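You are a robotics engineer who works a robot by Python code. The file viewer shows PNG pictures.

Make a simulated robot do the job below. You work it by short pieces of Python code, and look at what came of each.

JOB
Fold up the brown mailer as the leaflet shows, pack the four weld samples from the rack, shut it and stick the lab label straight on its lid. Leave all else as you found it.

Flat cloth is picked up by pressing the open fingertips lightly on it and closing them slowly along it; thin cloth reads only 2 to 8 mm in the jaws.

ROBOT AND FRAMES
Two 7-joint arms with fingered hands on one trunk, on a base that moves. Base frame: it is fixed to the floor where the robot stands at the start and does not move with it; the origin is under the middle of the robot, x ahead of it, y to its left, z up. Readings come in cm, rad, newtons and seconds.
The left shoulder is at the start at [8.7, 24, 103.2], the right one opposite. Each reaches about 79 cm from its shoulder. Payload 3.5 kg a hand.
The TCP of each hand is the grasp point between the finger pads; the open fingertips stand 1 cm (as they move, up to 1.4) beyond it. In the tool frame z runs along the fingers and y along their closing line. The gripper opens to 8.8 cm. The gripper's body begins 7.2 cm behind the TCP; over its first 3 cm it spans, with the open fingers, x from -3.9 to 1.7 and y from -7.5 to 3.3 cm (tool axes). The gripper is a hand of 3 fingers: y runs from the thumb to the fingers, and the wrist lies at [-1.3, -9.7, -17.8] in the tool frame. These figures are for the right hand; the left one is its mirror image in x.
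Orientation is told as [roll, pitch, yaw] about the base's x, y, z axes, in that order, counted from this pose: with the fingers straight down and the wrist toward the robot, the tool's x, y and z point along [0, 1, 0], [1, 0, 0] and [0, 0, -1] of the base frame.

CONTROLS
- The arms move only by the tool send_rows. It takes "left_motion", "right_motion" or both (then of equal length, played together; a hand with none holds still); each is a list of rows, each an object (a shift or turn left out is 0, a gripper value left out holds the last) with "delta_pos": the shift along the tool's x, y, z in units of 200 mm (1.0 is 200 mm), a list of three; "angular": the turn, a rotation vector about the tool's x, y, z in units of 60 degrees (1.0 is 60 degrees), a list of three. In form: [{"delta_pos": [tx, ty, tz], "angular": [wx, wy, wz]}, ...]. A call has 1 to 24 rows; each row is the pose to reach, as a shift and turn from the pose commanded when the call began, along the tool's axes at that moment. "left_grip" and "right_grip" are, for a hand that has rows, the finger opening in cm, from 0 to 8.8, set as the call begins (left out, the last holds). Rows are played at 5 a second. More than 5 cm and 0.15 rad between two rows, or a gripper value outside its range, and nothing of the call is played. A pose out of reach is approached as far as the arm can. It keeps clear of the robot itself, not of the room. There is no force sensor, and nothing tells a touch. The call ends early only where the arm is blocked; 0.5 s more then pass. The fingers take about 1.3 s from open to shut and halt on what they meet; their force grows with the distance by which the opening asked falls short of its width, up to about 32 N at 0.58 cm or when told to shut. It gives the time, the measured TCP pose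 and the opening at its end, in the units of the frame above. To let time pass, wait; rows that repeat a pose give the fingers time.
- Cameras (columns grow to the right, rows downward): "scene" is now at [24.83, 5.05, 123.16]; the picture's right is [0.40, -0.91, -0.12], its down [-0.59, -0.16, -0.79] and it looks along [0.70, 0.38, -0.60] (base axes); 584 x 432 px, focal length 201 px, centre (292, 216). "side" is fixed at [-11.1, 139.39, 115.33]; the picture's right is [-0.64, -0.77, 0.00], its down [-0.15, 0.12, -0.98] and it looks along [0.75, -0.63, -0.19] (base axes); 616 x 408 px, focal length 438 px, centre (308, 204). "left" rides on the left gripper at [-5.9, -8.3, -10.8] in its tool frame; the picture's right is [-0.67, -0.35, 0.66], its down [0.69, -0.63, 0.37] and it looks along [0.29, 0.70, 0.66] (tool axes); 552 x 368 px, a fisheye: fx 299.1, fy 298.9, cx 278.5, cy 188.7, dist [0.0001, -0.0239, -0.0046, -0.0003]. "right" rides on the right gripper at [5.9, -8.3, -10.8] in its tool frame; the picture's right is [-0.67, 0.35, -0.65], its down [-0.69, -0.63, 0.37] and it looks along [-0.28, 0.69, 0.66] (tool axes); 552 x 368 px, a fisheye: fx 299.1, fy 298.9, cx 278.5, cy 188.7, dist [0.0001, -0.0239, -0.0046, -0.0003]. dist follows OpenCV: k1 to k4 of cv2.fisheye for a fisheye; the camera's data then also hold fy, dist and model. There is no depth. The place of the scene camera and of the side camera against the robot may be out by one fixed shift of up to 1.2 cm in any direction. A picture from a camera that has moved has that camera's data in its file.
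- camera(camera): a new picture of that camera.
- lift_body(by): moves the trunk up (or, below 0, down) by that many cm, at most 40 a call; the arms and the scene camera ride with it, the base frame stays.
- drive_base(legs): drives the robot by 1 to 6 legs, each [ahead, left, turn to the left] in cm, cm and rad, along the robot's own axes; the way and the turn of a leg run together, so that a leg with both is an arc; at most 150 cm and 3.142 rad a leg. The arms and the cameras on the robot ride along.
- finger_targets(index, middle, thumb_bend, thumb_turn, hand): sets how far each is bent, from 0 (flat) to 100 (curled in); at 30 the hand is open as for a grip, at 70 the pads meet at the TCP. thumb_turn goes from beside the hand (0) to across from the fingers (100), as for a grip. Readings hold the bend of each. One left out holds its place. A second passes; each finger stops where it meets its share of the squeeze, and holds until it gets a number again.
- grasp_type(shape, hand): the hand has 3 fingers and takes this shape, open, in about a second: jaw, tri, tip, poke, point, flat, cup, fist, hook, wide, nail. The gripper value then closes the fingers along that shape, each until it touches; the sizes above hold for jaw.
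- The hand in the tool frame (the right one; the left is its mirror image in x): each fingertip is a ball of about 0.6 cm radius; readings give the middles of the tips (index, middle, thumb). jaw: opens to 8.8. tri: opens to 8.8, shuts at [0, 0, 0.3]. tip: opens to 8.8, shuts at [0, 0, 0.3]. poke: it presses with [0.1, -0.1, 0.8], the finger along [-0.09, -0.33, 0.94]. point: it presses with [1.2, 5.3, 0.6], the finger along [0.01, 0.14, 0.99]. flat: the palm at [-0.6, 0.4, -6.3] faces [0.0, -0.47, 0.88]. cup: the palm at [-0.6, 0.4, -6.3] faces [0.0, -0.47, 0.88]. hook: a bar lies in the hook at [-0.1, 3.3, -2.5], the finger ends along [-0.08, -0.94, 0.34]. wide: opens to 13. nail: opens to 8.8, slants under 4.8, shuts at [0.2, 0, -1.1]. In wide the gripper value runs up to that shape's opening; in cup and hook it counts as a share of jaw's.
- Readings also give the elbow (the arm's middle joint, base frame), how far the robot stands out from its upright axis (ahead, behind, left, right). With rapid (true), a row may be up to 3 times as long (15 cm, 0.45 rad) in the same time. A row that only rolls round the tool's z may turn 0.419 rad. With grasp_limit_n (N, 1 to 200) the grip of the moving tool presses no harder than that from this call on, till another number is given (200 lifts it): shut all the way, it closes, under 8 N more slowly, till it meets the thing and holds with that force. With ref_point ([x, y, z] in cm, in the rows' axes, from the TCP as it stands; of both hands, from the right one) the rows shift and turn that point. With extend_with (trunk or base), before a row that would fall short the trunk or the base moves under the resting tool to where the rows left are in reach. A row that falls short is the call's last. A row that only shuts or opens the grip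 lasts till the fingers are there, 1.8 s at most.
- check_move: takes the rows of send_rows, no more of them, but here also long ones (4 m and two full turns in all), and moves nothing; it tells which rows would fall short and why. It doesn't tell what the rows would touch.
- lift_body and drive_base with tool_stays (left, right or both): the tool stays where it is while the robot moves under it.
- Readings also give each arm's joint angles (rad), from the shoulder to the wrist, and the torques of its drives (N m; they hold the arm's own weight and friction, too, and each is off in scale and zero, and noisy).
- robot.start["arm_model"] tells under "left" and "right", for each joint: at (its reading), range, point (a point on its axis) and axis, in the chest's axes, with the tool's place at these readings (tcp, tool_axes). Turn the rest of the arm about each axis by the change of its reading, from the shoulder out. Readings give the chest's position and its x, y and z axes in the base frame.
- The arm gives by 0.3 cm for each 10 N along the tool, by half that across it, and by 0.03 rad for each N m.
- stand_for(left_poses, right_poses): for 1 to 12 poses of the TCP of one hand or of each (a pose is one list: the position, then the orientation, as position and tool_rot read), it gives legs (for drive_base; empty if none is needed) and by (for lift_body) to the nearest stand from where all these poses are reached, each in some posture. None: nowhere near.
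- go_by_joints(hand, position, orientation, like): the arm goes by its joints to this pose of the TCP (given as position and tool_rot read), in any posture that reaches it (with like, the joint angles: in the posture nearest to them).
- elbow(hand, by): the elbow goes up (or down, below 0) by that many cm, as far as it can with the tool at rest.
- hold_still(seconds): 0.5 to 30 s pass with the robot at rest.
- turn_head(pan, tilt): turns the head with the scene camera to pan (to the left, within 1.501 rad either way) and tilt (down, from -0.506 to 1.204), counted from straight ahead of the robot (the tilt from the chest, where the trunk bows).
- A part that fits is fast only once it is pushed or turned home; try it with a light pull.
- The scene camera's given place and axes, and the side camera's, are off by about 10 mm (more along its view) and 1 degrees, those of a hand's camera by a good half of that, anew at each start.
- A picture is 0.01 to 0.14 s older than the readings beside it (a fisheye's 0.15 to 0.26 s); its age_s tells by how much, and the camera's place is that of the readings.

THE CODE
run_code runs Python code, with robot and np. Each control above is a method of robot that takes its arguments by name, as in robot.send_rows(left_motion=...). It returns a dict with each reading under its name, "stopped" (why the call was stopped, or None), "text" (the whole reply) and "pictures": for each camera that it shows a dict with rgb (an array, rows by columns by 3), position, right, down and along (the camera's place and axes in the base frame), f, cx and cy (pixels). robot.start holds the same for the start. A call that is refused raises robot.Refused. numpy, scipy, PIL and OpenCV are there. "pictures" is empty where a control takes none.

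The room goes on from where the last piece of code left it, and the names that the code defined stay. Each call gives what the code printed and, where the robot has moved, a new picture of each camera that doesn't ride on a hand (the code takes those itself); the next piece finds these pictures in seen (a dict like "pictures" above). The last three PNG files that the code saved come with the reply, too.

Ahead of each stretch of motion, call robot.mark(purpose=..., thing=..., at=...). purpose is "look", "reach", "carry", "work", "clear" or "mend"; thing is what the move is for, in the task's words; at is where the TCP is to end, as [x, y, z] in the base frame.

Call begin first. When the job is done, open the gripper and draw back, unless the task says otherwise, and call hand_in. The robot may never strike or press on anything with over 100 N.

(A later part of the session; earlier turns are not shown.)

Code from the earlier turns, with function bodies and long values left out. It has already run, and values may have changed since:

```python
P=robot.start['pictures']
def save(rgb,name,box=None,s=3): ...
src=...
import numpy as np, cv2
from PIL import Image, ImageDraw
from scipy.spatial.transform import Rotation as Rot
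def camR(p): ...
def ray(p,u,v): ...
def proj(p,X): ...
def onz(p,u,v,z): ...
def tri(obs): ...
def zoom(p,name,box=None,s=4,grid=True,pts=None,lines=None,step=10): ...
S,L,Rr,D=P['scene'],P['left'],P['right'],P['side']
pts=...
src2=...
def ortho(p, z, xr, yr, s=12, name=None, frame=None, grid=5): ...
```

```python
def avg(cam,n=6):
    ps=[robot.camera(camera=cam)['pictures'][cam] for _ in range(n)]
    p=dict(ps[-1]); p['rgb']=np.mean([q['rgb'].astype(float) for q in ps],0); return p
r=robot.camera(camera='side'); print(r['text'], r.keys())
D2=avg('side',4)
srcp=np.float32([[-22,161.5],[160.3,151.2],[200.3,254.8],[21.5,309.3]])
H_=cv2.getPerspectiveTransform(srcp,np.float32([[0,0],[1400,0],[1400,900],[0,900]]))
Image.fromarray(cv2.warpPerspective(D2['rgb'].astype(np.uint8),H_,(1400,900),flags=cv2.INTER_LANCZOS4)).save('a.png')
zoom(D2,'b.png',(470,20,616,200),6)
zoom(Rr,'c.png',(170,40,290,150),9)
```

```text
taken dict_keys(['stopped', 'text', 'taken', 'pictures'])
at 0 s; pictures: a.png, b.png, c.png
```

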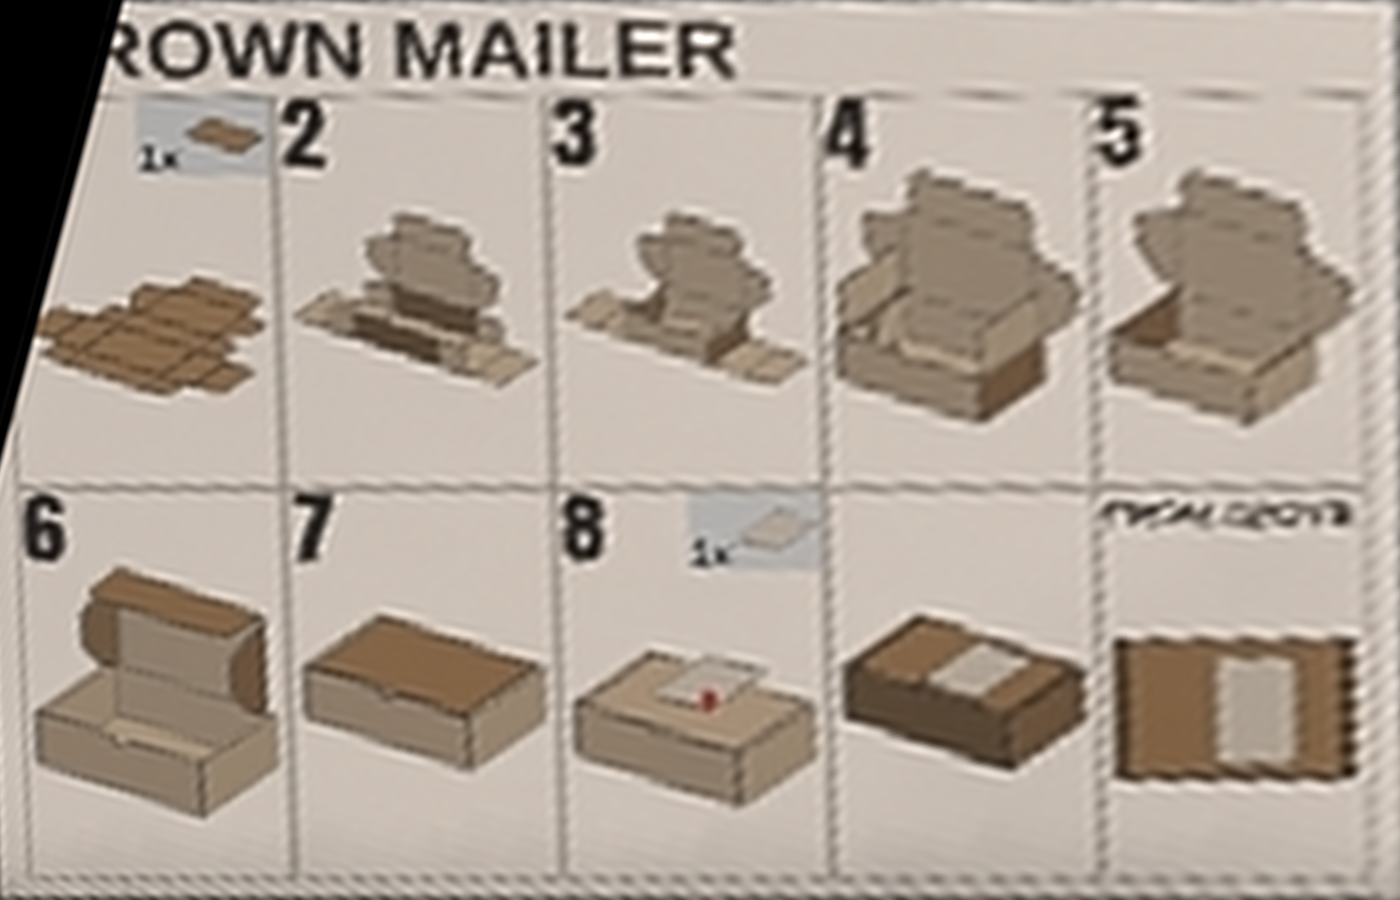

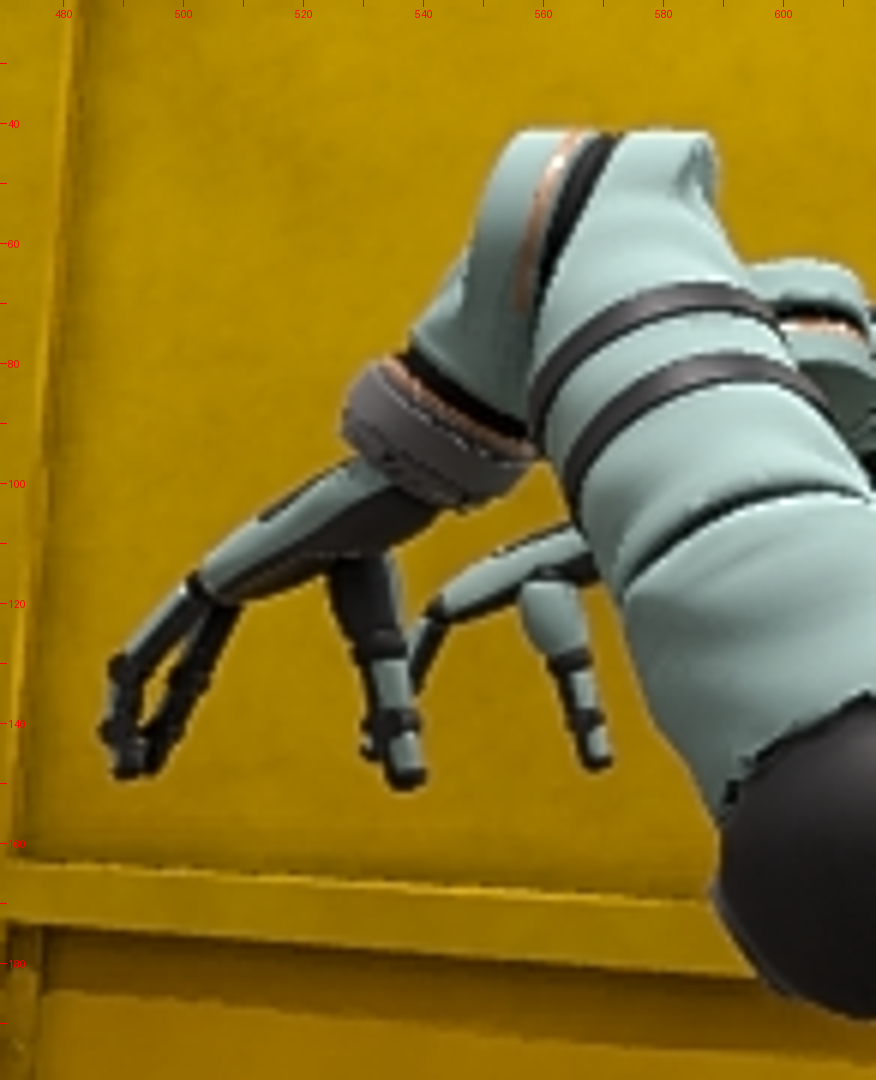

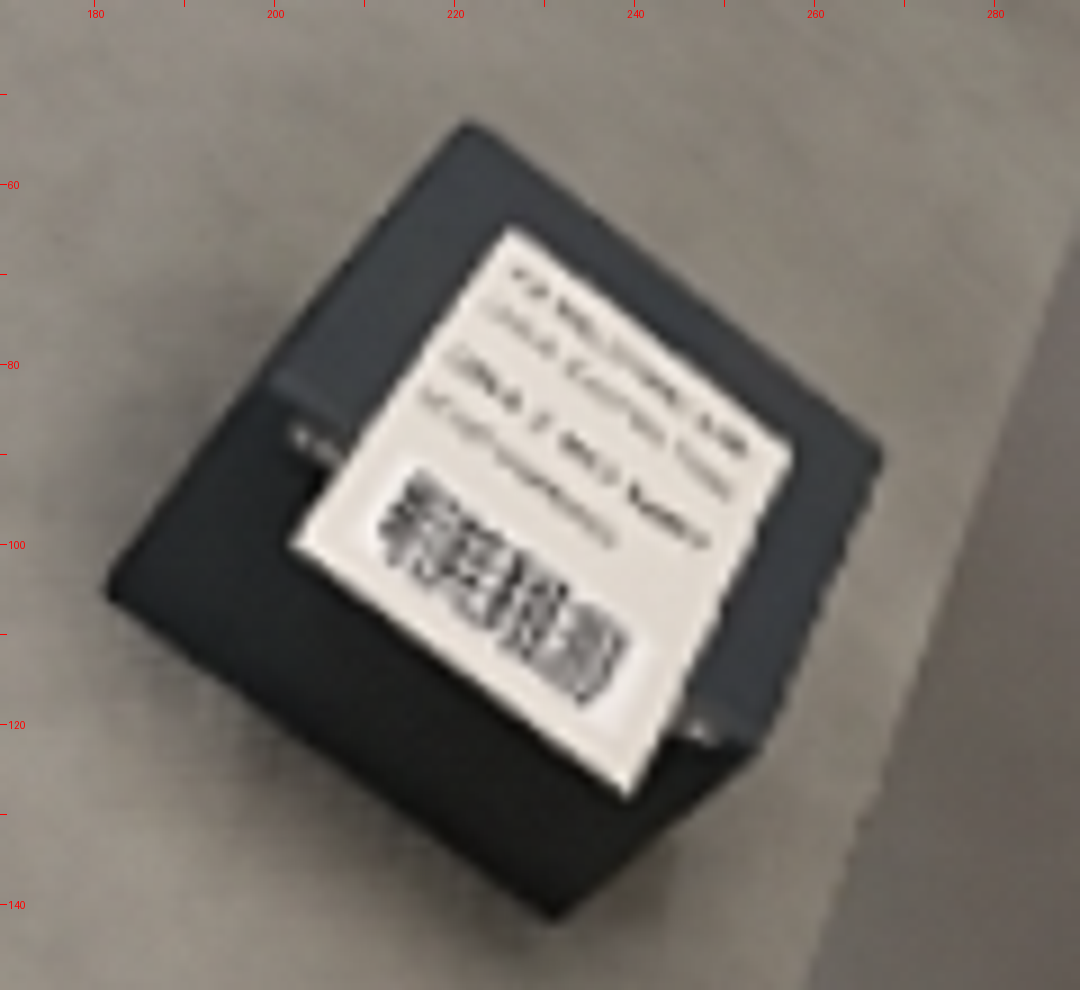

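```python
src3=r'''
R0=np.array([[0,1,0],[1,0,0],[0,0,-1.]]).T
def rpy2R(r): return Rot.from_euler('xyz',r).as_matrix()@R0
def R2rpy(R): return Rot.from_matrix(R@R0.T).as_euler('xyz')
def Rx(d): return Rot.from_euler('x',d,degrees=True).as_matrix()
def Ry(d): return Rot.from_euler('y',d,degrees=True).as_matrix()
def Rz(d): return Rot.from_euler('z',d,degrees=True).as_matrix()
def rv(v): return Rot.from_rotvec(v).as_matrix()
def lg(R): return Rot.from_matrix(R).as_rotvec()
def A(*a): return np.array(a,float)
def pose(r,h): return np.array(r[h+'_position'],float), rpy2R(r[h+'_tool_rot'])
AM=robot.start['arm_model']
def fk(h,q,chest):
    m=AM[h]; Rc=np.eye(3); tc=np.zeros(3); pts=[];ax=[]
    for i in range(7):
        a=np.array(m['axis'][i]); a=a/np.linalg.norm(a); p=np.array(m['point'][i])
        pts.append(Rc@p+tc); ax.append(Rc@a)
        Ri=rv(a*(q[i]-m['at'][i])); tc=Rc@(p-Ri@p)+tc; Rc=Rc@Ri
    u,s,vt=np.linalg.svd(np.array(m['tool_axes']).T)
    p=Rc@np.array(m['tcp'])+tc; R=Rc@(u@vt)
    c,C=chest
    return C@p+c, C@R, np.array(pts)@C.T+c, np.array(ax)@C.T
def chest_of(r): return np.array(r['chest position'],float), np.array(r['chest axes'],float).T
def ik(h,p,R,q0,chest,it=60,w=0.03):
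    q=np.array(q0,float); rg=np.array(AM[h]['range']); mid=rg.mean(1); half=(rg[:,1]-rg[:,0])/2
    for k in range(it):
        pp,RR,pts,ax=fk(h,q,chest)
        e=np.r_[(p-pp)/20,lg(R@RR.T)]
        J=np.vstack([np.cross(ax,pp-pts).T/20,ax.T])
        Ji=J.T@np.linalg.inv(J@J.T+1e-3*np.eye(6))
        g=-((q-mid)/half)**5*w*(k<it-10)*5
        dq=Ji@e+(np.eye(7)-Ji@J)@g
        dq*=min(1,0.3/(np.abs(dq).max()+1e-9))
        q=np.clip(q+dq,rg[:,0]+0.03,rg[:,1]-0.03)
    pp,RR,pts,ax=fk(h,q,chest)
    return q,np.linalg.norm(p-pp),np.linalg.norm(lg(R@RR.T)),pts
def planeview(p,o,eu,ev,ur,vr,s,name,grid=2):
    us=np.arange(ur[0],ur[1],1/s); vs=np.arange(vr[1],vr[0],-1/s)
    U,V=np.meshgrid(us,vs); W=np.array(o)+U.ravel()[:,None]*np.array(eu)+V.ravel()[:,None]*np.array(ev)
    q=proj(p,W).astype(np.float32)
    img=cv2.remap(np.asarray(p['rgb']).astype(np.uint8),q[:,0].reshape(U.shape),q[:,1].reshape(U.shape),cv2.INTER_CUBIC)
    im=Image.fromarray(img); d=ImageDraw.Draw(im)
    for u in range(int(np.ceil(ur[0]/grid))*grid,int(ur[1])+1,grid):
        c=(u-ur[0])*s; d.text((c-4,2),str(u),fill=(255,0,0))
        for v in range(int(np.ceil(vr[0]/grid))*grid,int(vr[1])+1,grid):
            r_=(vr[1]-v)*s; d.ellipse([c-1,r_-1,c+1,r_+1],fill=(255,0,0)); d.text((2,r_-5),str(v),fill=(255,0,0))
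    if name: im.save(name)
    return im
'''
open('h3.py','w').write(src3); exec(src3)
st=robot.start
for h in('left','right'):
    p,R,pts,ax=fk(h,st[h+'_joint angles'],chest_of(st)); print(p,R2rpy(R)); print(pts); 
    pp,RR=pose(st,h); print('in tool',(pts[4:]-pp)@RR, ax[4:]@RR)
planeview(D2,pose(st,'left')[0],[1,0,0],[0,0,1],(-24,10),(-4,28),30,'a.png')
planeview(S,pose(st,'left')[0],[1,0,0],[0,0,1],(-24,10),(-4,28),30,'b.png')
zoom(S,'c.png',(270,0,584,300),3.5)
```

```text
[ 34.32  36.67 109.87] [ 0. -0. -0.]
[[  9.36  17.2  102.78]
 [  8.7   23.89 103.11]
 [  8.32  32.85 104.21]
 [  9.12  53.54 109.1 ]
 [ 14.65  50.07 116.11]
 [ 24.57  37.93 127.62]
 [ 27.9   37.93 123.24]]
in tool [[ 13.14 -19.97  -6.5 ]
 [  0.97 -10.09 -18.  ]
 [  0.97  -6.75 -13.63]] [[ 0.63 -0.51  0.59]
 [-0.12 -0.99  0.12]
 [-0.   -0.61 -0.8 ]]
[ 40.22   0.39 108.99] [ 0. -0.  0.]
[[  9.36 -17.41 102.78]
 [ 11.43 -23.08 105.78]
 [ 17.71 -25.84 111.66]
 [ 32.85 -29.54 126.13]
 [ 33.48 -20.1  127.71]
 [ 30.52  -0.91 126.76]
 [ 33.84  -0.9  122.37]]
in tool [[-20.86  -7.06 -18.87]
 [ -1.66 -10.   -17.94]
 [ -1.65  -6.68 -13.56]] [[ 0.99 -0.15  0.05]
 [ 0.42 -0.3   0.86]
 [ 0.    0.6   0.8 ]]
at 0 s; pictures: a.png, b.png, c.png
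```

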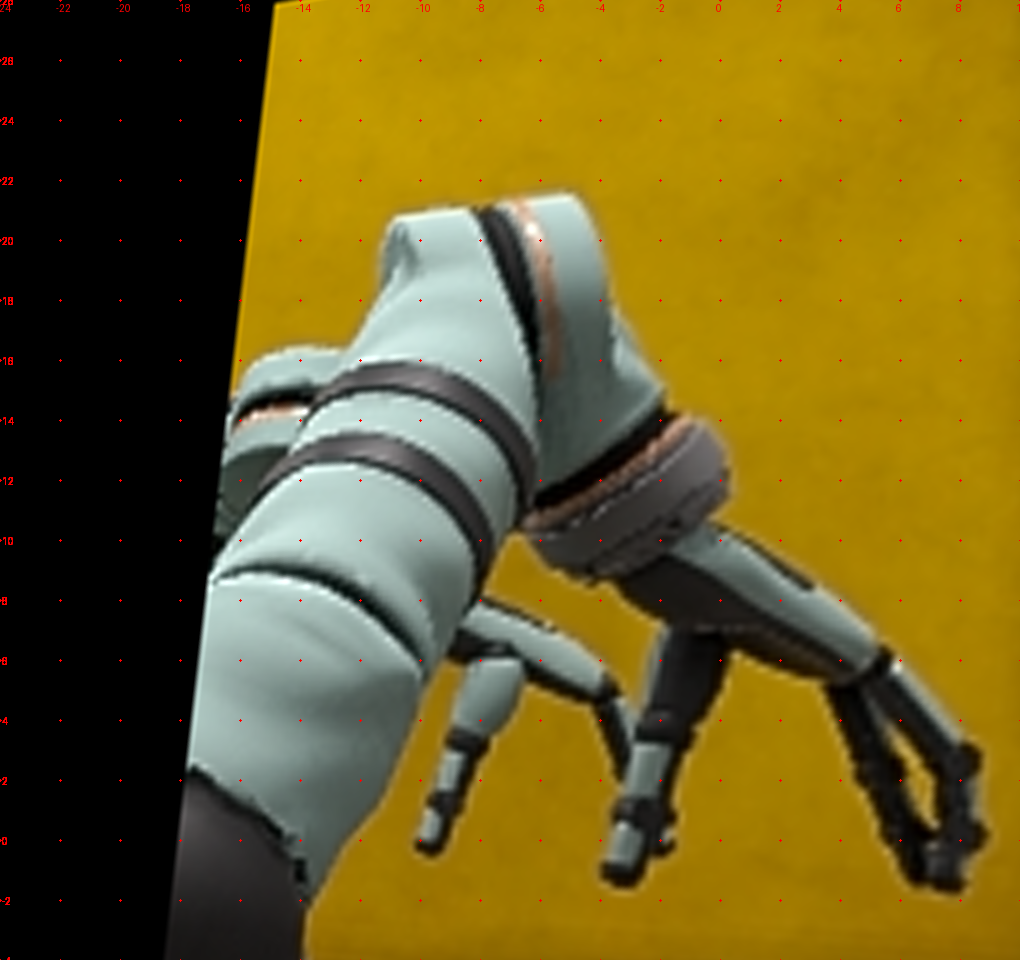

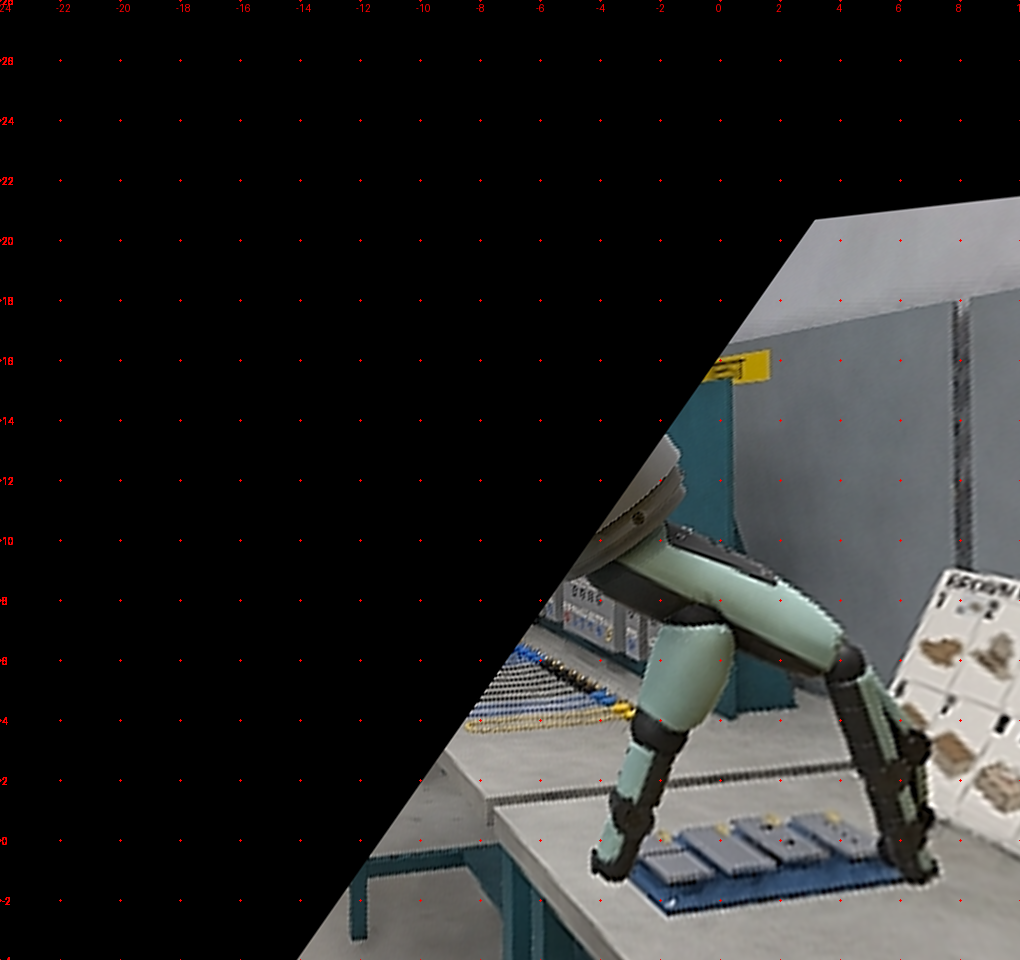

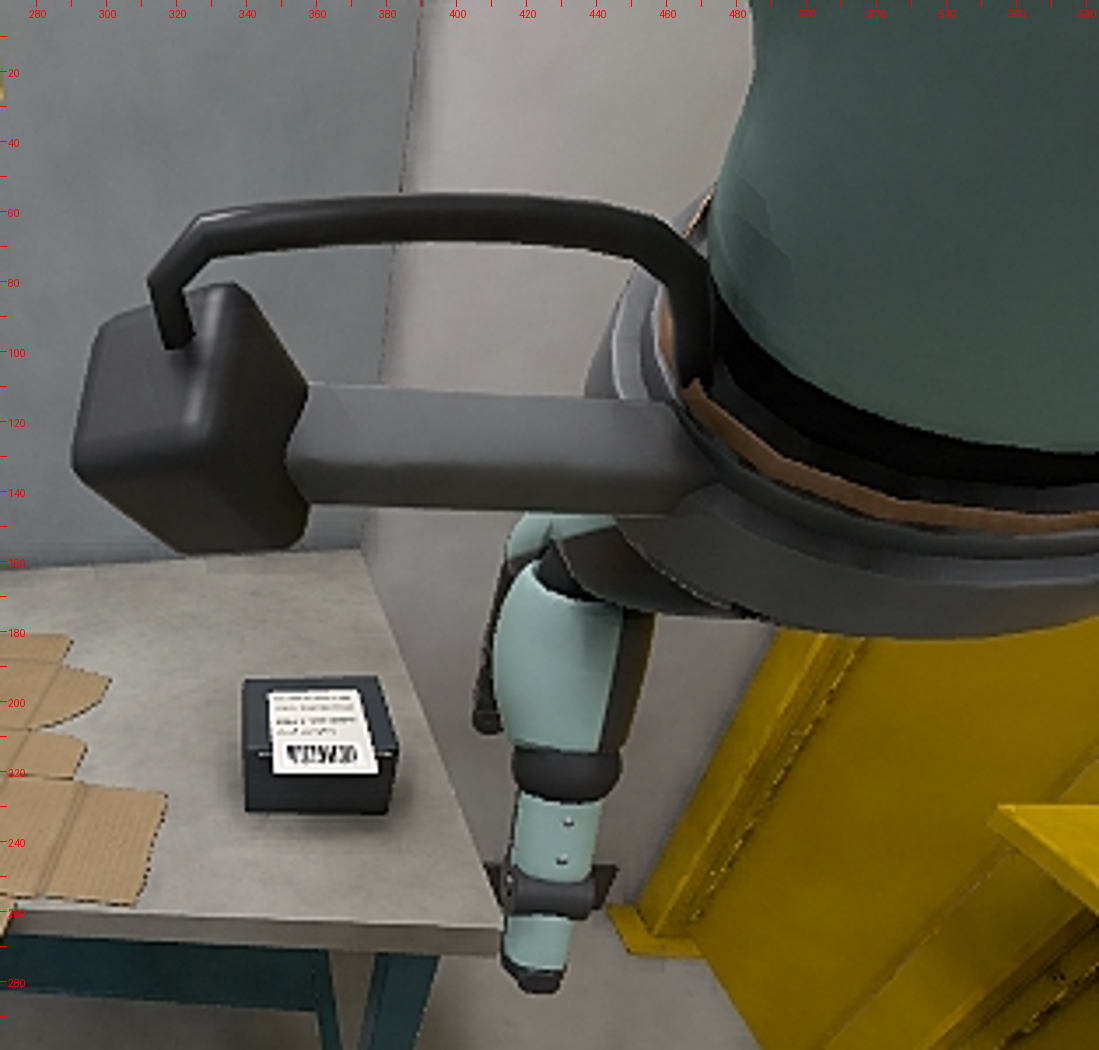

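```python
def ori(yaw=0,pitch=0,roll=0): return Rz(yaw)@Ry(pitch)@Rx(roll)@R0
FT={'right':A(-0.2,4.95,0.25),'left':A(0.2,4.95,0.25)}
def scoop(head,dip):  # right hand, palm up, z heading 'head' deg from +X to the left, dip below level
    return Rz(head)@Ry(-(90-dip))@Rz(180)@R0
c0,C0=chest_of(st)
def seq(h,poses,q,chest):
    p0,Rp,_,_=fk(h,q,chest); out=[]
    for name,p,R in poses:
        for t in np.linspace(0,1,12)[1:]:
            q,ep,er,pts=ik(h,p0+(p-p0)*t,rv(lg(R@Rp.T)*t)@Rp,q,chest,it=18)
        q,ep,er,pts=ik(h,p,R,q,chest,it=40)
        p0,Rp=p,R
        print('  ',name,'err %.1f %.2f'%(ep,er),q,'elbow',pts[3].round(0),'wrist',pts[5].round(0))
    return q
for up in (0,10):
  for edge in (42,):
    ch=(c0+A(0,0,up),C0); d0=edge+11; d=edge+4
    print('up',up,'edge',edge)
    def f(p,R): return p-R@FT['right'],R
    Rs=scoop(70,15); 
    ps=[('fw0',*f(A(d0-13,-7,79),ori(45,-55))),('fw1',*f(A(d0-6.5,-7,85.3),ori(45,-45))),
        ('via',A(d+5,-28,92),ori(-30,0,45)),
        ('lid0',*f(A(d+21.5,-15,81),Rs)),('lid1',*f(A(d+17.5,-15,90),Ry(-40)@Rs)),('lid2',*f(A(d+1,-15,93),Ry(-100)@Rs)),
        ('s0',*f(A(d-5.5,-24,78.5),ori(45,-50))),('s1',*f(A(d,-12.3,93.5),ori(90,-45))),('s2',A(d,-11.2,82.8),ori(90,0))]
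    seq('right',ps,st['right_joint angles'],ch)
    seq('left',[('hA',A(d0+1,5,81),ori(-90)),('hB',A(d-3,5,81),ori(-50)),('hC',A(d,7,81),ori(-90))],st['left_joint angles'],ch)
```

```text
up 0 edge 42
   fw0 err 6.0 1.29 [ 2.13 -0.37 -2.54  2.3  -2.83  2.62  0.16] elbow [ 32.  -1. 103.] wrist [17. -9. 80.]
   fw1 err 4.6 1.32 [ 2.52 -0.37 -2.54  2.48 -2.83  2.28  0.65] elbow [ 29.   1. 111.] wrist [ 21. -11.  87.]
   via err 20.0 1.82 [ 2.86 -0.37 -2.54  2.48 -2.83  1.58  2.79] elbow [ 23.   2. 117.] wrist [ 25. -10.  91.]
   lid0 err 0.1 0.00 [ 2.22  0.84 -2.54  1.28 -2.64 -0.79  1.74] elbow [ 39. -32. 116.] wrist [ 62. -27. 100.]
   lid1 err 0.0 0.00 [ 1.38  1.41 -1.15  2.04 -2.26  0.48 -0.24] elbow [ 28. -49. 105.] wrist [ 47. -27. 101.]
   lid2 err 0.0 0.00 [ 0.08  0.92 -0.36  2.37 -1.77 -0.34 -1.92] elbow [  9. -47.  83.] wrist [ 29. -27.  84.]
   s0 err 0.0 0.00 [-0.28  1.33 -0.28  2.13 -2.4  -0.61 -2.73] elbow [  5. -53.  96.] wrist [ 25. -41.  79.]
   s1 err 0.0 0.00 [ 1.72  1.55 -1.8   1.93 -2.55 -1.04 -1.84] elbow [ 26. -50. 110.] wrist [ 47. -35.  96.]
   s2 err 1.7 0.04 [ 2.5   0.95 -2.54  2.02 -2.74 -0.45 -1.75] elbow [ 34. -34. 123.] wrist [ 47. -20. 101.]
   hA err 14.9 0.31 [-1.12  2.54  1.28  1.53  2.69 -0.78 -0.84] elbow [ 30.  42. 113.] wrist [ 54.  28. 105.]
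   hB err 6.2 0.16 [-1.08  2.54  1.24  2.21  1.12 -0.71  1.3 ] elbow [ 30.  42. 113.] wrist [ 39.  18. 100.]
   hC err 6.5 0.16 [-1.12  2.54  1.26  1.86  2.44 -0.64 -0.67] elbow [ 30.  42. 113.] wrist [ 48.  22. 101.]
up 10 edge 42
   fw0 err 5.2 1.38 [ 1.87 -0.37 -2.54  2.01 -2.83  2.52 -0.07] elbow [ 33.  -3. 107.] wrist [16. -5. 84.]
   fw1 err 5.6 1.28 [ 2.26 -0.37 -2.54  2.29 -2.83  2.23  0.37] elbow [ 32.  -0. 116.] wrist [20. -9. 91.]
   via err 20.7 1.34 [ 2.59 -0.37 -2.54  2.48 -2.83  1.52  2.3 ] elbow [ 28.   1. 123.] wrist [ 22. -11.  97.]
   lid0 err 0.0 0.00 [ 1.98  0.74 -2.5   1.15 -2.52 -0.72  1.52] elbow [ 41. -31. 119.] wrist [ 62. -27. 100.]
   lid1 err 0.0 0.00 [ 0.86  1.12 -0.73  1.93 -2.39  0.57 -0.57] elbow [ 27. -48. 102.] wrist [ 47. -27. 101.]
   lid2 err 0.0 0.00 [ 0.3   1.05 -0.85  2.08 -1.79 -0.88 -1.65] elbow [ 14. -49.  96.] wrist [ 29. -27.  84.]
   s0 err 0.0 0.00 [ 0.04  1.22 -0.74  1.8  -2.31 -0.84 -2.81] elbow [  9. -52. 100.] wrist [ 25. -41.  79.]
   s1 err 0.0 0.00 [ 1.54  1.37 -1.87  1.78 -2.45 -1.08 -2.11] elbow [ 30. -48. 115.] wrist [ 47. -35.  96.]
   s2 err 0.0 0.00 [ 2.2   0.84 -2.52  1.92 -2.44 -0.32 -2.23] elbow [ 39. -33. 125.] wrist [ 47. -21. 101.]
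   hA err 21.3 0.42 [-1.12  2.54  1.1   1.52  2.83 -0.53 -1.2 ] elbow [ 30.  42. 122.] wrist [ 54.  31. 110.]
   hB err 15.5 0.37 [-0.98  2.54  0.76  2.19  2.83  0.66 -1.32] elbow [ 30.  42. 124.] wrist [ 38.  25. 103.]
   hC err 14.0 0.31 [-1.12  2.54  1.05  1.8   2.59 -0.34 -1.06] elbow [ 30.  43. 122.] wrist [ 48.  27. 106.]
at 0 s; pictures: none, as the robot has not moved
```

```python
src4=r'''
def fkb(h,Q,chest):
    m=AM[h]; n=len(Q); Rc=np.tile(np.eye(3),(n,1,1)); tc=np.zeros((n,3)); pts=[];ax=[]
    for i in range(7):
        a=np.array(m['axis'][i]); a=a/np.linalg.norm(a); p=np.array(m['point'][i])
        pts.append(Rc@p+tc); ax.append(Rc@a)
        K=np.array([[0,-a[2],a[1]],[a[2],0,-a[0]],[-a[1],a[0],0]]); t=(Q[:,i]-m['at'][i])[:,None,None]
        Ri=np.eye(3)+np.sin(t)*K+(1-np.cos(t))*(K@K)
        tc=np.einsum('nij,nj->ni',Rc,p-Ri@p)+tc; Rc=Rc@Ri
    u,s,vt=np.linalg.svd(np.array(m['tool_axes']).T); c,C=chest
    p=Rc@np.array(m['tcp'])+tc
    return p@C.T+c, C@Rc@(u@vt), np.stack(pts,1)@C.T+c, np.stack(ax,1)@C.T
def ikb(h,p,R,chest,Q=None,n=300,it=50,seed=0):
    rg=np.array(AM[h]['range'])
    if Q is None: Q=np.random.default_rng(seed).uniform(rg[:,0],rg[:,1],(n,7))
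    Q=Q.copy()
    for k in range(it):
        pp,RR,pts,ax=fkb(h,Q,chest)
        e=np.c_[(p-pp)/20,Rot.from_matrix(R@RR.transpose(0,2,1)).as_rotvec()]
        J=np.concatenate([np.cross(ax,pp[:,None]-pts)/20,ax],2).transpose(0,2,1)
        dq=np.einsum('nji,nj->ni',J,np.linalg.solve(J@J.transpose(0,2,1)+1e-3*np.eye(6),e[...,None])[...,0])
        dq*=np.minimum(1,0.5/(np.abs(dq).max(1)+1e-9))[:,None]
        Q=np.clip(Q+dq,rg[:,0]+0.02,rg[:,1]-0.02)
    pp,RR,pts,ax=fkb(h,Q,chest)
    ok=(np.linalg.norm(p-pp,axis=1)<0.05)&(np.linalg.norm(Rot.from_matrix(R@RR.transpose(0,2,1)).as_rotvec(),axis=1)<0.005)
    return Q[ok],pts[ok]
def margin(h,Q):
    rg=np.array(AM[h]['range']); return np.minimum(Q-rg[:,0],rg[:,1]-Q).min(-1)
def best(h,name,p,R,chest,org=(0,0,0),hd=0):
    Q,pts=ikb(h,p,R,chest)
    sg=1 if h=='left' else -1
    el=(pts[:,3]-np.array(org))@Rz(np.degrees(hd))
    good=(sg*el[:,1]>22)
    Q=Q[good];pts=pts[good]
    if len(Q)==0: print('  ',name,'none');return
    m=margin(h,Q)
    for s in(1,-1):
        i=np.where(np.sign(Q[:,5])==s)[0]
        if len(i)==0: continue
        j=i[np.argmax(m[i])]; print('  ',name,'q6',s,'n',len(i),'m %.2f'%m[j],Q[j],'elbow',pts[j,3].round(0),'ez',pts[i,3,2].min().round(0),pts[i,3,2].max().round(0))
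'''
open('h4.py','w').write(src4); exec(src4)
for up in (10,):
    ch=(c0+A(0,0,up),C0)
    for n_,p,R in ps: best('right',n_,p,R,ch)
    for n_,p,R in [('hA',A(d0+1,5,81),ori(-90)),('hA70',A(d0+1,5,81),ori(-70)),('hB',A(d-3,5,81),ori(-50)),('hC',A(d,7,81),ori(-90)),('h0',A(d,7,81),ori(0))]: best('left',n_,p,R,ch)
```

```text
fw0 q6 1 n 56 m 0.61 [-0.2   0.24 -0.25  1.9  -1.25  0.67  0.98] elbow [ -2. -31.  86.] ez 85.0 101.0
   fw0 q6 -1 n 73 m 0.61 [-0.21  0.21 -0.22  1.9   2.2  -0.7  -1.78] elbow [ -3. -30.  86.] ez 85.0 100.0
   fw1 q6 1 n 70 m 0.37 [-0.04  0.01 -0.02  2.15 -2.26  1.    1.78] elbow [  3. -25.  83.] ez 83.0 112.0
   fw1 q6 -1 n 67 m 0.37 [-0.03  0.08 -0.06  2.15  1.41 -0.93 -0.81] elbow [  3. -26.  83.] ez 83.0 112.0
   via q6 1 n 29 m 0.13 [-0.59  2.44  0.19  2.23  2.55  0.74  0.28] elbow [ 25. -44. 128.] ez 91.0 130.0
   via q6 -1 n 45 m 0.23 [ 0.19  1.21 -0.05  2.29  0.9  -1.01  1.99] elbow [ 13. -52. 101.] ez 83.0 130.0
   lid0 q6 1 n 70 m 1.13 [ 1.48  0.94 -1.42  1.17 -1.22  0.9  -1.24] elbow [ 37. -39. 109.] ez 94.0 119.0
   lid0 q6 -1 n 50 m 0.54 [ 1.43  0.93 -1.32  1.17  2.32 -0.95  2.43] elbow [ 37. -39. 108.] ez 93.0 119.0
   lid1 q6 1 n 84 m 0.48 [ 0.72  0.96 -0.49  1.92 -2.38  0.77 -0.84] elbow [ 25. -46.  97.] ez 85.0 125.0
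   lid1 q6 -1 n 76 m 0.60 [ 0.6   0.2   0.17  1.91  1.22 -1.54  2.33] elbow [ 23. -29.  85.] ez 85.0 125.0
   lid2 q6 1 n 48 m 0.45 [-0.07  0.44 -0.21  2.06 -0.52  0.51  2.4 ] elbow [  2. -37.  86.] ez 84.0 109.0
   lid2 q6 -1 n 65 m 0.46 [-0.1   0.14 -0.01  2.06  2.35 -0.76  0.06] elbow [  1. -28.  84.] ez 84.0 109.0
   s0 q6 1 n 66 m 0.72 [-0.23  0.6  -0.    1.79 -0.95  0.89  0.92] elbow [ -2. -41.  90.] ez 83.0 107.0
   s0 q6 -1 n 54 m 0.54 [-0.18  0.27  0.28  1.79  2.33 -1.23 -1.38] elbow [ -2. -33.  86.] ez 84.0 107.0
   s1 q6 1 n 80 m 0.76 [ 0.48  0.62  0.01  1.75 -1.65  1.67  1.43] elbow [ 20. -40.  89.] ez 85.0 121.0
   s1 q6 -1 n 85 m 0.50 [ 1.64  1.35 -2.01  1.78 -2.36 -1.12 -2.17] elbow [ 31. -47. 116.] ez 85.0 121.0
   s2 q6 1 n 69 m 0.60 [ 0.8   0.78 -0.54  1.91 -2.26  1.59  1.99] elbow [ 28. -41.  94.] ez 85.0 126.0
   s2 q6 -1 n 73 m 0.60 [ 0.78  0.75 -0.51  1.91  1.82 -1.64 -0.19] elbow [ 27. -41.  94.] ez 85.0 125.0
   hA q6 1 n 61 m 0.96 [ 1.22  0.73 -1.    1.49 -1.89  1.21  2.04] elbow [ 36.  36. 101.] ez 90.0 122.0
   hA q6 -1 n 60 m 1.02 [ 1.12  0.66 -0.82  1.49  1.84 -1.37 -0.39] elbow [35. 35. 98.] ez 89.0 122.0
   hA70 q6 1 n 54 m 0.51 [ 1.05  0.69 -0.81  1.65 -2.3   1.25  2.49] elbow [33. 36. 97.] ez 89.0 123.0
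   hA70 q6 -1 n 60 m 0.87 [ 0.88  0.47 -0.49  1.64  1.45 -1.57  0.02] elbow [31. 32. 92.] ez 87.0 123.0
   hB q6 1 n 25 m 0.10 [ 0.39  0.   -0.26  2.16  2.76  2.04  2.09] elbow [16. 22. 83.] ez 83.0 126.0
   hB q6 -1 n 47 m 0.35 [ 0.4   0.02 -0.27  2.16  1.   -2.03  0.33] elbow [16. 23. 83.] ez 83.0 126.0
   hC q6 1 n 63 m 0.64 [ 0.92  0.78 -0.77  1.87 -2.19  1.38  2.16] elbow [30. 40. 96.] ez 87.0 125.0
   hC q6 -1 n 51 m 0.66 [ 0.67  0.32 -0.26  1.86  1.68 -2.07 -0.11] elbow [25. 30. 87.] ez 85.0 125.0
   h0 q6 1 n 24 m 0.29 [ 0.81  0.55 -0.86  2.15  2.56  2.14 -2.71] elbow [28. 35. 91.] ez 83.0 123.0
   h0 q6 -1 n 40 m 0.38 [ 0.46  0.07 -0.48  2.13  0.48 -2.11  1.25] elbow [17. 23. 83.] ez 83.0 122.0
at 0 s; pictures: none, as the robot has not moved
```

```python
def show(r,keys=('position','tool_rot','gripper_width','joint angles'),hands=('left','right')):
    print('stopped:',r.get('stopped'),'clock',r.get('clock'))
    for h in hands:
        print(' ',h,*[r.get(h+'_'+k) for k in keys])
robot.mark(purpose='reach',thing='brown mailer',at=[58,50,100])
r=robot.lift_body(by=10); print(r['text'])
th=0.24; V=np.array([[np.sin(th),-(1-np.cos(th))],[1-np.cos(th),np.sin(th)]])/th
v=np.linalg.solve(V,[9.7,36.0]); print(v)
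r=robot.drive_base(legs=[[float(v[0]),float(v[1]),th]]); print(r['text'])
r=robot.turn_head(pan=0.0,tilt=0.75); print(r['text'])
last=r
```

```text
clock: 1.8
left_position: [34.8, 36.96, 119.47]
left_tool_rot: [-0.002, 0.002, 0.001]
left_gripper_width: 8.77
left_shape: jaw
left_bend: [30.0, 30.0, 30.0, 97.0]
left_fingertips: [[-0.55, 4.9, 0.18], [0.87, 4.98, 0.3], [-0.07, -5.05, 0.12]]
left_joint angles: [-0.279, 1.737, 1.211, 2.121, 2.416, -1.97, 1.306]
left_joint torques: [2.6, 5.83, 2.73, -3.08, -0.25, 0.23, 0.11]
left_elbow: [6.33, 53.41, 121.5]
right_position: [40.69, 0.68, 118.66]
right_tool_rot: [-0.005, 0.008, 0.001]
right_gripper_width: 8.77
right_shape: jaw
right_bend: [30.0, 30.0, 30.0, 97.0]
right_fingertips: [[0.51, 4.92, 0.16], [-0.84, 4.99, 0.35], [-0.01, -5.03, 0.11]]
right_joint angles: [2.454, 0.841, -1.508, 1.943, -1.967, 1.726, -2.053]
right_joint torques: [10.42, 2.46, 4.74, -3.89, -0.18, -0.22, -0.14]
right_elbow: [27.5, -29.22, 138.85]
trunk travel left (down, up): [-22.5, 23.0]
robot x, y, heading: [-0.16, -0.09, 0.002]
stands out: [47.0, 23.0, 60.5, 34.5]
chest position: [1.69, 0.2, 114.63]
chest axes: [[0.9894, -0.0002, -0.1454], [0.0, 1.0, -0.0015], [0.1454, 0.0015, 0.9894]]
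head pan, tilt: [0.426, 0.386]
[13.97 34.66]
clock: 4.8
left_position: [34.72, 80.16, 119.58]
left_tool_rot: [-0.001, 0.002, 0.238]
left_gripper_width: 8.77
left_shape: jaw
left_bend: [30.0, 30.0, 30.0, 97.0]
left_fingertips: [[-0.55, 4.9, 0.18], [0.87, 4.98, 0.3], [-0.07, -5.05, 0.12]]
left_joint angles: [-0.279, 1.738, 1.215, 2.121, 2.421, -1.976, 1.311]
left_joint torques: [3.13, 5.85, 2.95, -2.34, -0.12, 0.09, 0.17]
left_elbow: [3.63, 89.74, 121.6]
right_position: [49.05, 46.31, 118.83]
right_tool_rot: [-0.003, 0.003, 0.237]
right_gripper_width: 8.77
right_shape: jaw
right_bend: [30.0, 30.0, 30.0, 97.0]
right_fingertips: [[0.51, 4.92, 0.16], [-0.84, 4.99, 0.35], [-0.01, -5.03, 0.11]]
right_joint angles: [2.457, 0.845, -1.506, 1.946, -1.967, 1.728, -2.051]
right_joint torques: [9.75, 2.46, 4.29, -3.81, -0.26, -0.31, -0.08]
right_elbow: [43.1, 14.09, 138.95]
trunk travel left (down, up): [-22.3, 23.2]
robot x, y, heading: [9.48, 36.28, 0.236]
stands out: [46.9, 24.2, 60.6, 34.5]
chest position: [11.18, 36.82, 114.52]
chest axes: [[0.9621, 0.2309, -0.1448], [-0.2336, 0.9723, -0.0019], [0.1404, 0.0357, 0.9895]]
head pan, tilt: [0.426, 0.386]
clock: 6.1
left_position: [34.71, 80.12, 119.59]
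left_tool_rot: [-0.001, 0.002, 0.238]
left_gripper_width: 8.77
left_shape: jaw
left_bend: [30.0, 30.0, 30.0, 97.0]
left_fingertips: [[-0.55, 4.9, 0.18], [0.87, 4.98, 0.3], [-0.07, -5.05, 0.12]]
left_joint angles: [-0.279, 1.737, 1.215, 2.119, 2.421, -1.976, 1.309]
left_joint torques: [2.93, 6.03, 2.62, -2.54, -0.12, 0.17, 0.14]
left_elbow: [3.5, 89.31, 121.41]
right_position: [49.04, 46.27, 118.84]
right_tool_rot: [-0.003, 0.003, 0.237]
right_gripper_width: 8.77
right_shape: jaw
right_bend: [30.0, 30.0, 30.0, 97.0]
right_fingertips: [[0.51, 4.92, 0.16], [-0.84, 4.99, 0.35], [-0.01, -5.03, 0.11]]
right_joint angles: [2.457, 0.843, -1.506, 1.944, -1.967, 1.728, -2.051]
right_joint torques: [9.78, 2.58, 4.21, -3.86, -0.24, -0.3, -0.11]
right_elbow: [43.15, 14.13, 139.06]
trunk travel left (down, up): [-22.3, 23.2]
robot x, y, heading: [9.48, 36.27, 0.236]
stands out: [46.9, 24.2, 60.5, 34.5]
chest position: [11.19, 36.69, 114.59]
chest axes: [[0.9622, 0.2309, -0.1447], [-0.2335, 0.9723, -0.0015], [0.1403, 0.0352, 0.9895]]
head pan, tilt: [0.0, 0.749]
at 6 s; pictures: scene, side
```

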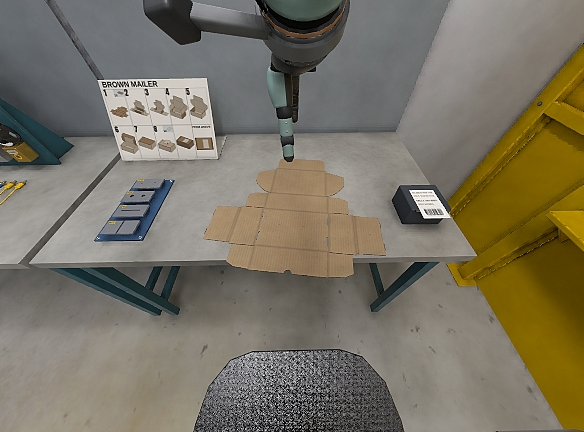

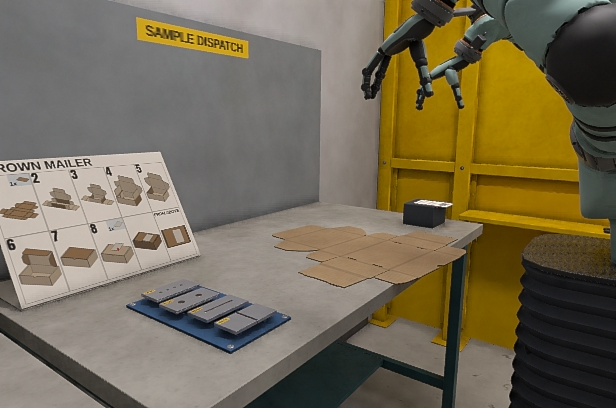

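```python
def snap(*cams,n=3):
    return {c:avg(c,n) for c in cams}
P1=snap('scene','left','right','side'); st1=last
for k,p in P1.items(): print(k,p['position'],p['along'])
zoom(P1['scene'],'a.png',(190,145,460,290),5)
zoom(P1['left'],'b.png',None,2.5)
zoom(P1['right'],'c.png',None,2.5)
```

```text
scene [ 25.83  40.23 132.45] [ 0.61  0.15 -0.78]
left [ 28.    72.6  130.45] [ 0.61  0.44 -0.66]
right [ 39.55  50.09 129.57] [ 0.74 -0.12 -0.66]
side [-11.1  139.39 115.33] [ 0.75 -0.63 -0.19]
at 6 s; pictures: a.png, b.png, c.png
```

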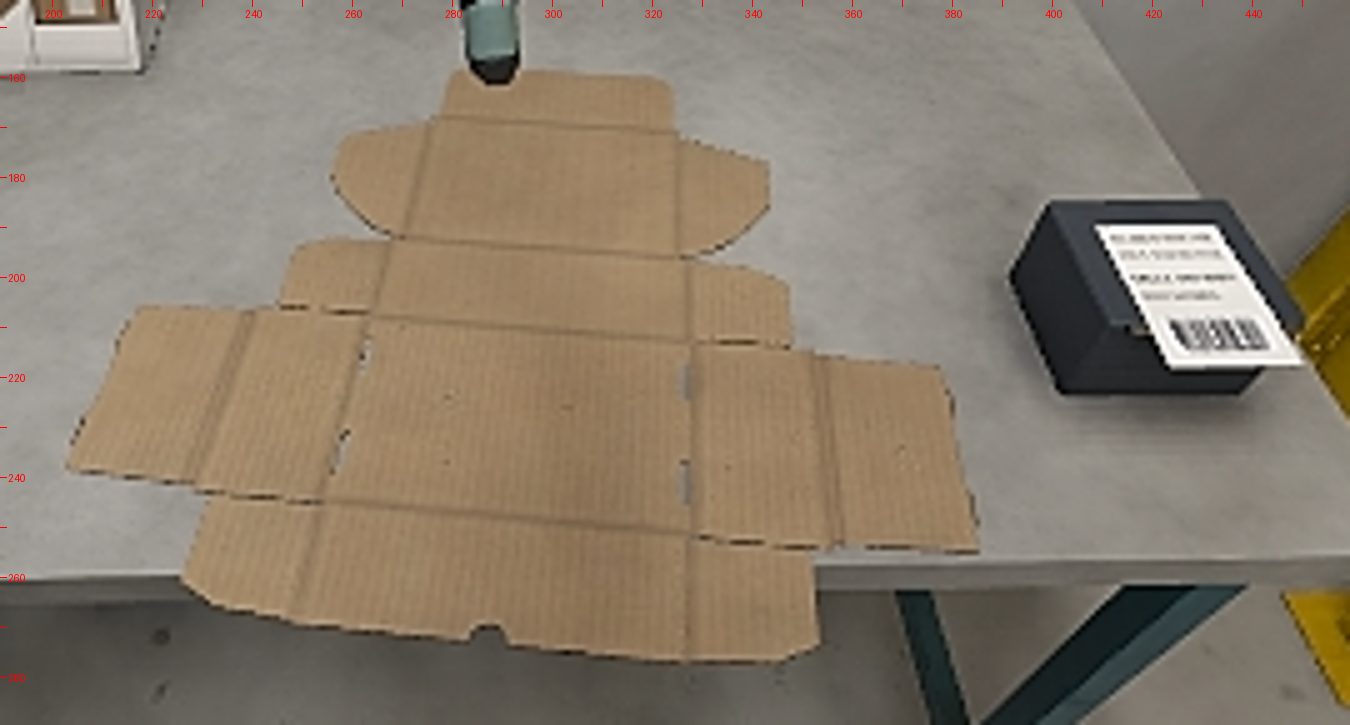

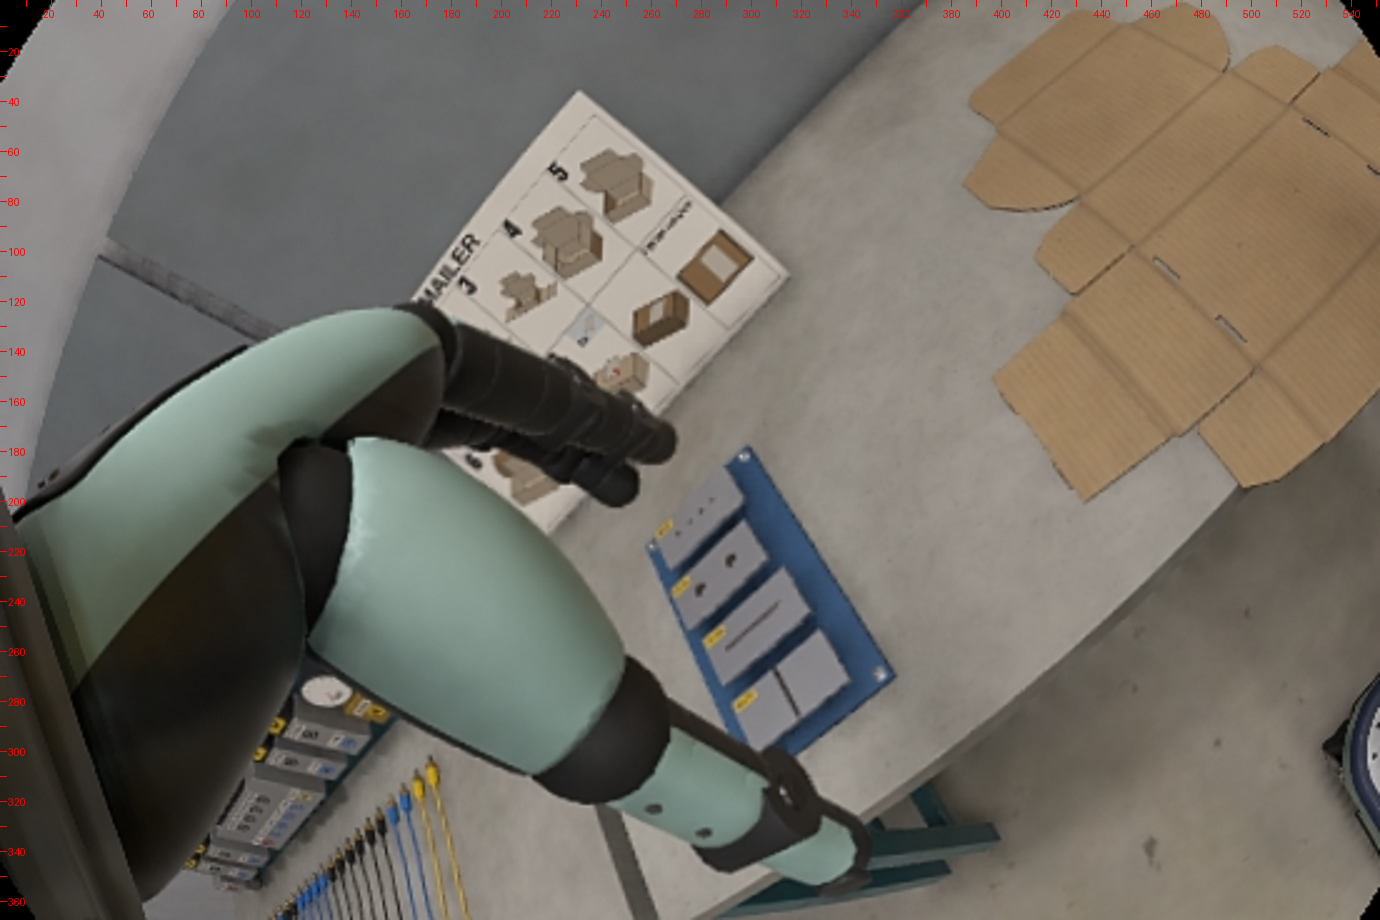

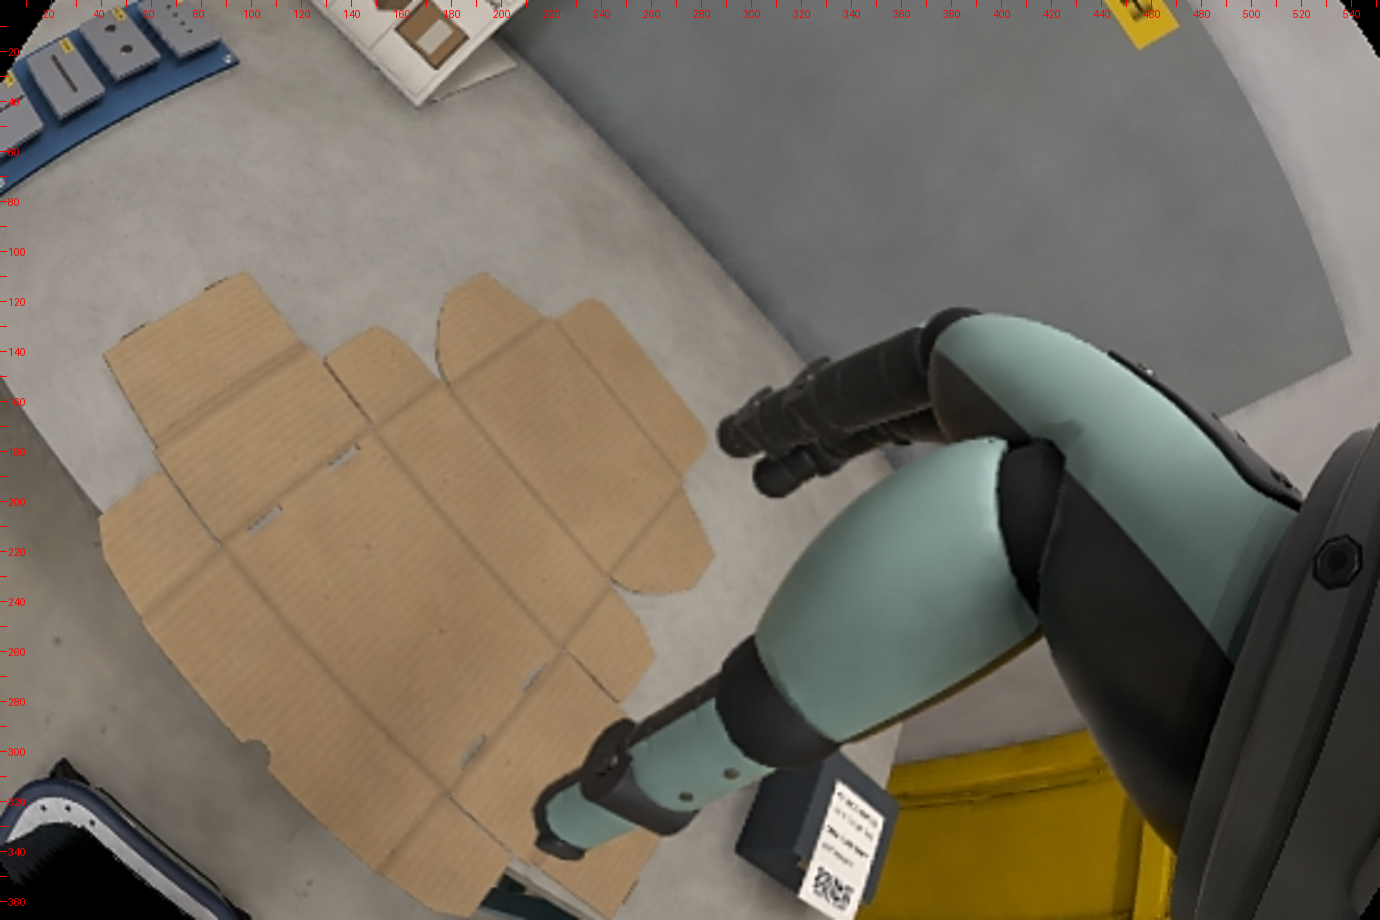

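```python
def tips(r,h):
    p,R=pose(r,h); return p+np.array(r[h+'_fingertips'])@R.T
def circ(p,X,rad,n=24):
    o=np.array(p['position']); d=X-o; d/=np.linalg.norm(d); a=np.cross(d,[0.3,0.2,0.9]); a/=np.linalg.norm(a); b=np.cross(d,a)
    t=np.linspace(0,2*np.pi,n); return X+rad*(np.outer(np.cos(t),a)+np.outer(np.sin(t),b))
def tipl(p,T,rad=0.6):
    out=[]
    for X in T:
        c=circ(p,X,rad,13); out+=list(zip(c[:-1],c[1:]))
    return out
a=zoom(P1['right'],'a.png',(200,150,350,360),4.5,lines=tipl(P1['right'],tips(st1,'right')))
b=zoom(P1['left'],'a.png',(210,150,360,360),4.5,lines=tipl(P1['left'],tips(st1,'left')))
def hcat(ims,name):
    W=sum(i.width for i in ims);H=max(i.height for i in ims); o=Image.new('RGB',(W,H)); x=0
    for i in ims: o.paste(i,(x,0)); x+=i.width
    o.save(name); return o
hcat([a,b],'a.png')
T=np.r_[tips(st1,'left'),tips(st1,'right')]
a=zoom(P1['side'],'b.png',(350,50,480,125),7,lines=tipl(P1['side'],T))
b=zoom(P1['scene'],'b.png',(260,90,320,175),7,lines=tipl(P1['scene'],T))
hcat([a,b],'b.png')
ortho(P1['right'],80,(40,102),(15,82),17,'c.png');
```

```text
at 6 s; pictures: a.png, b.png, c.png
```

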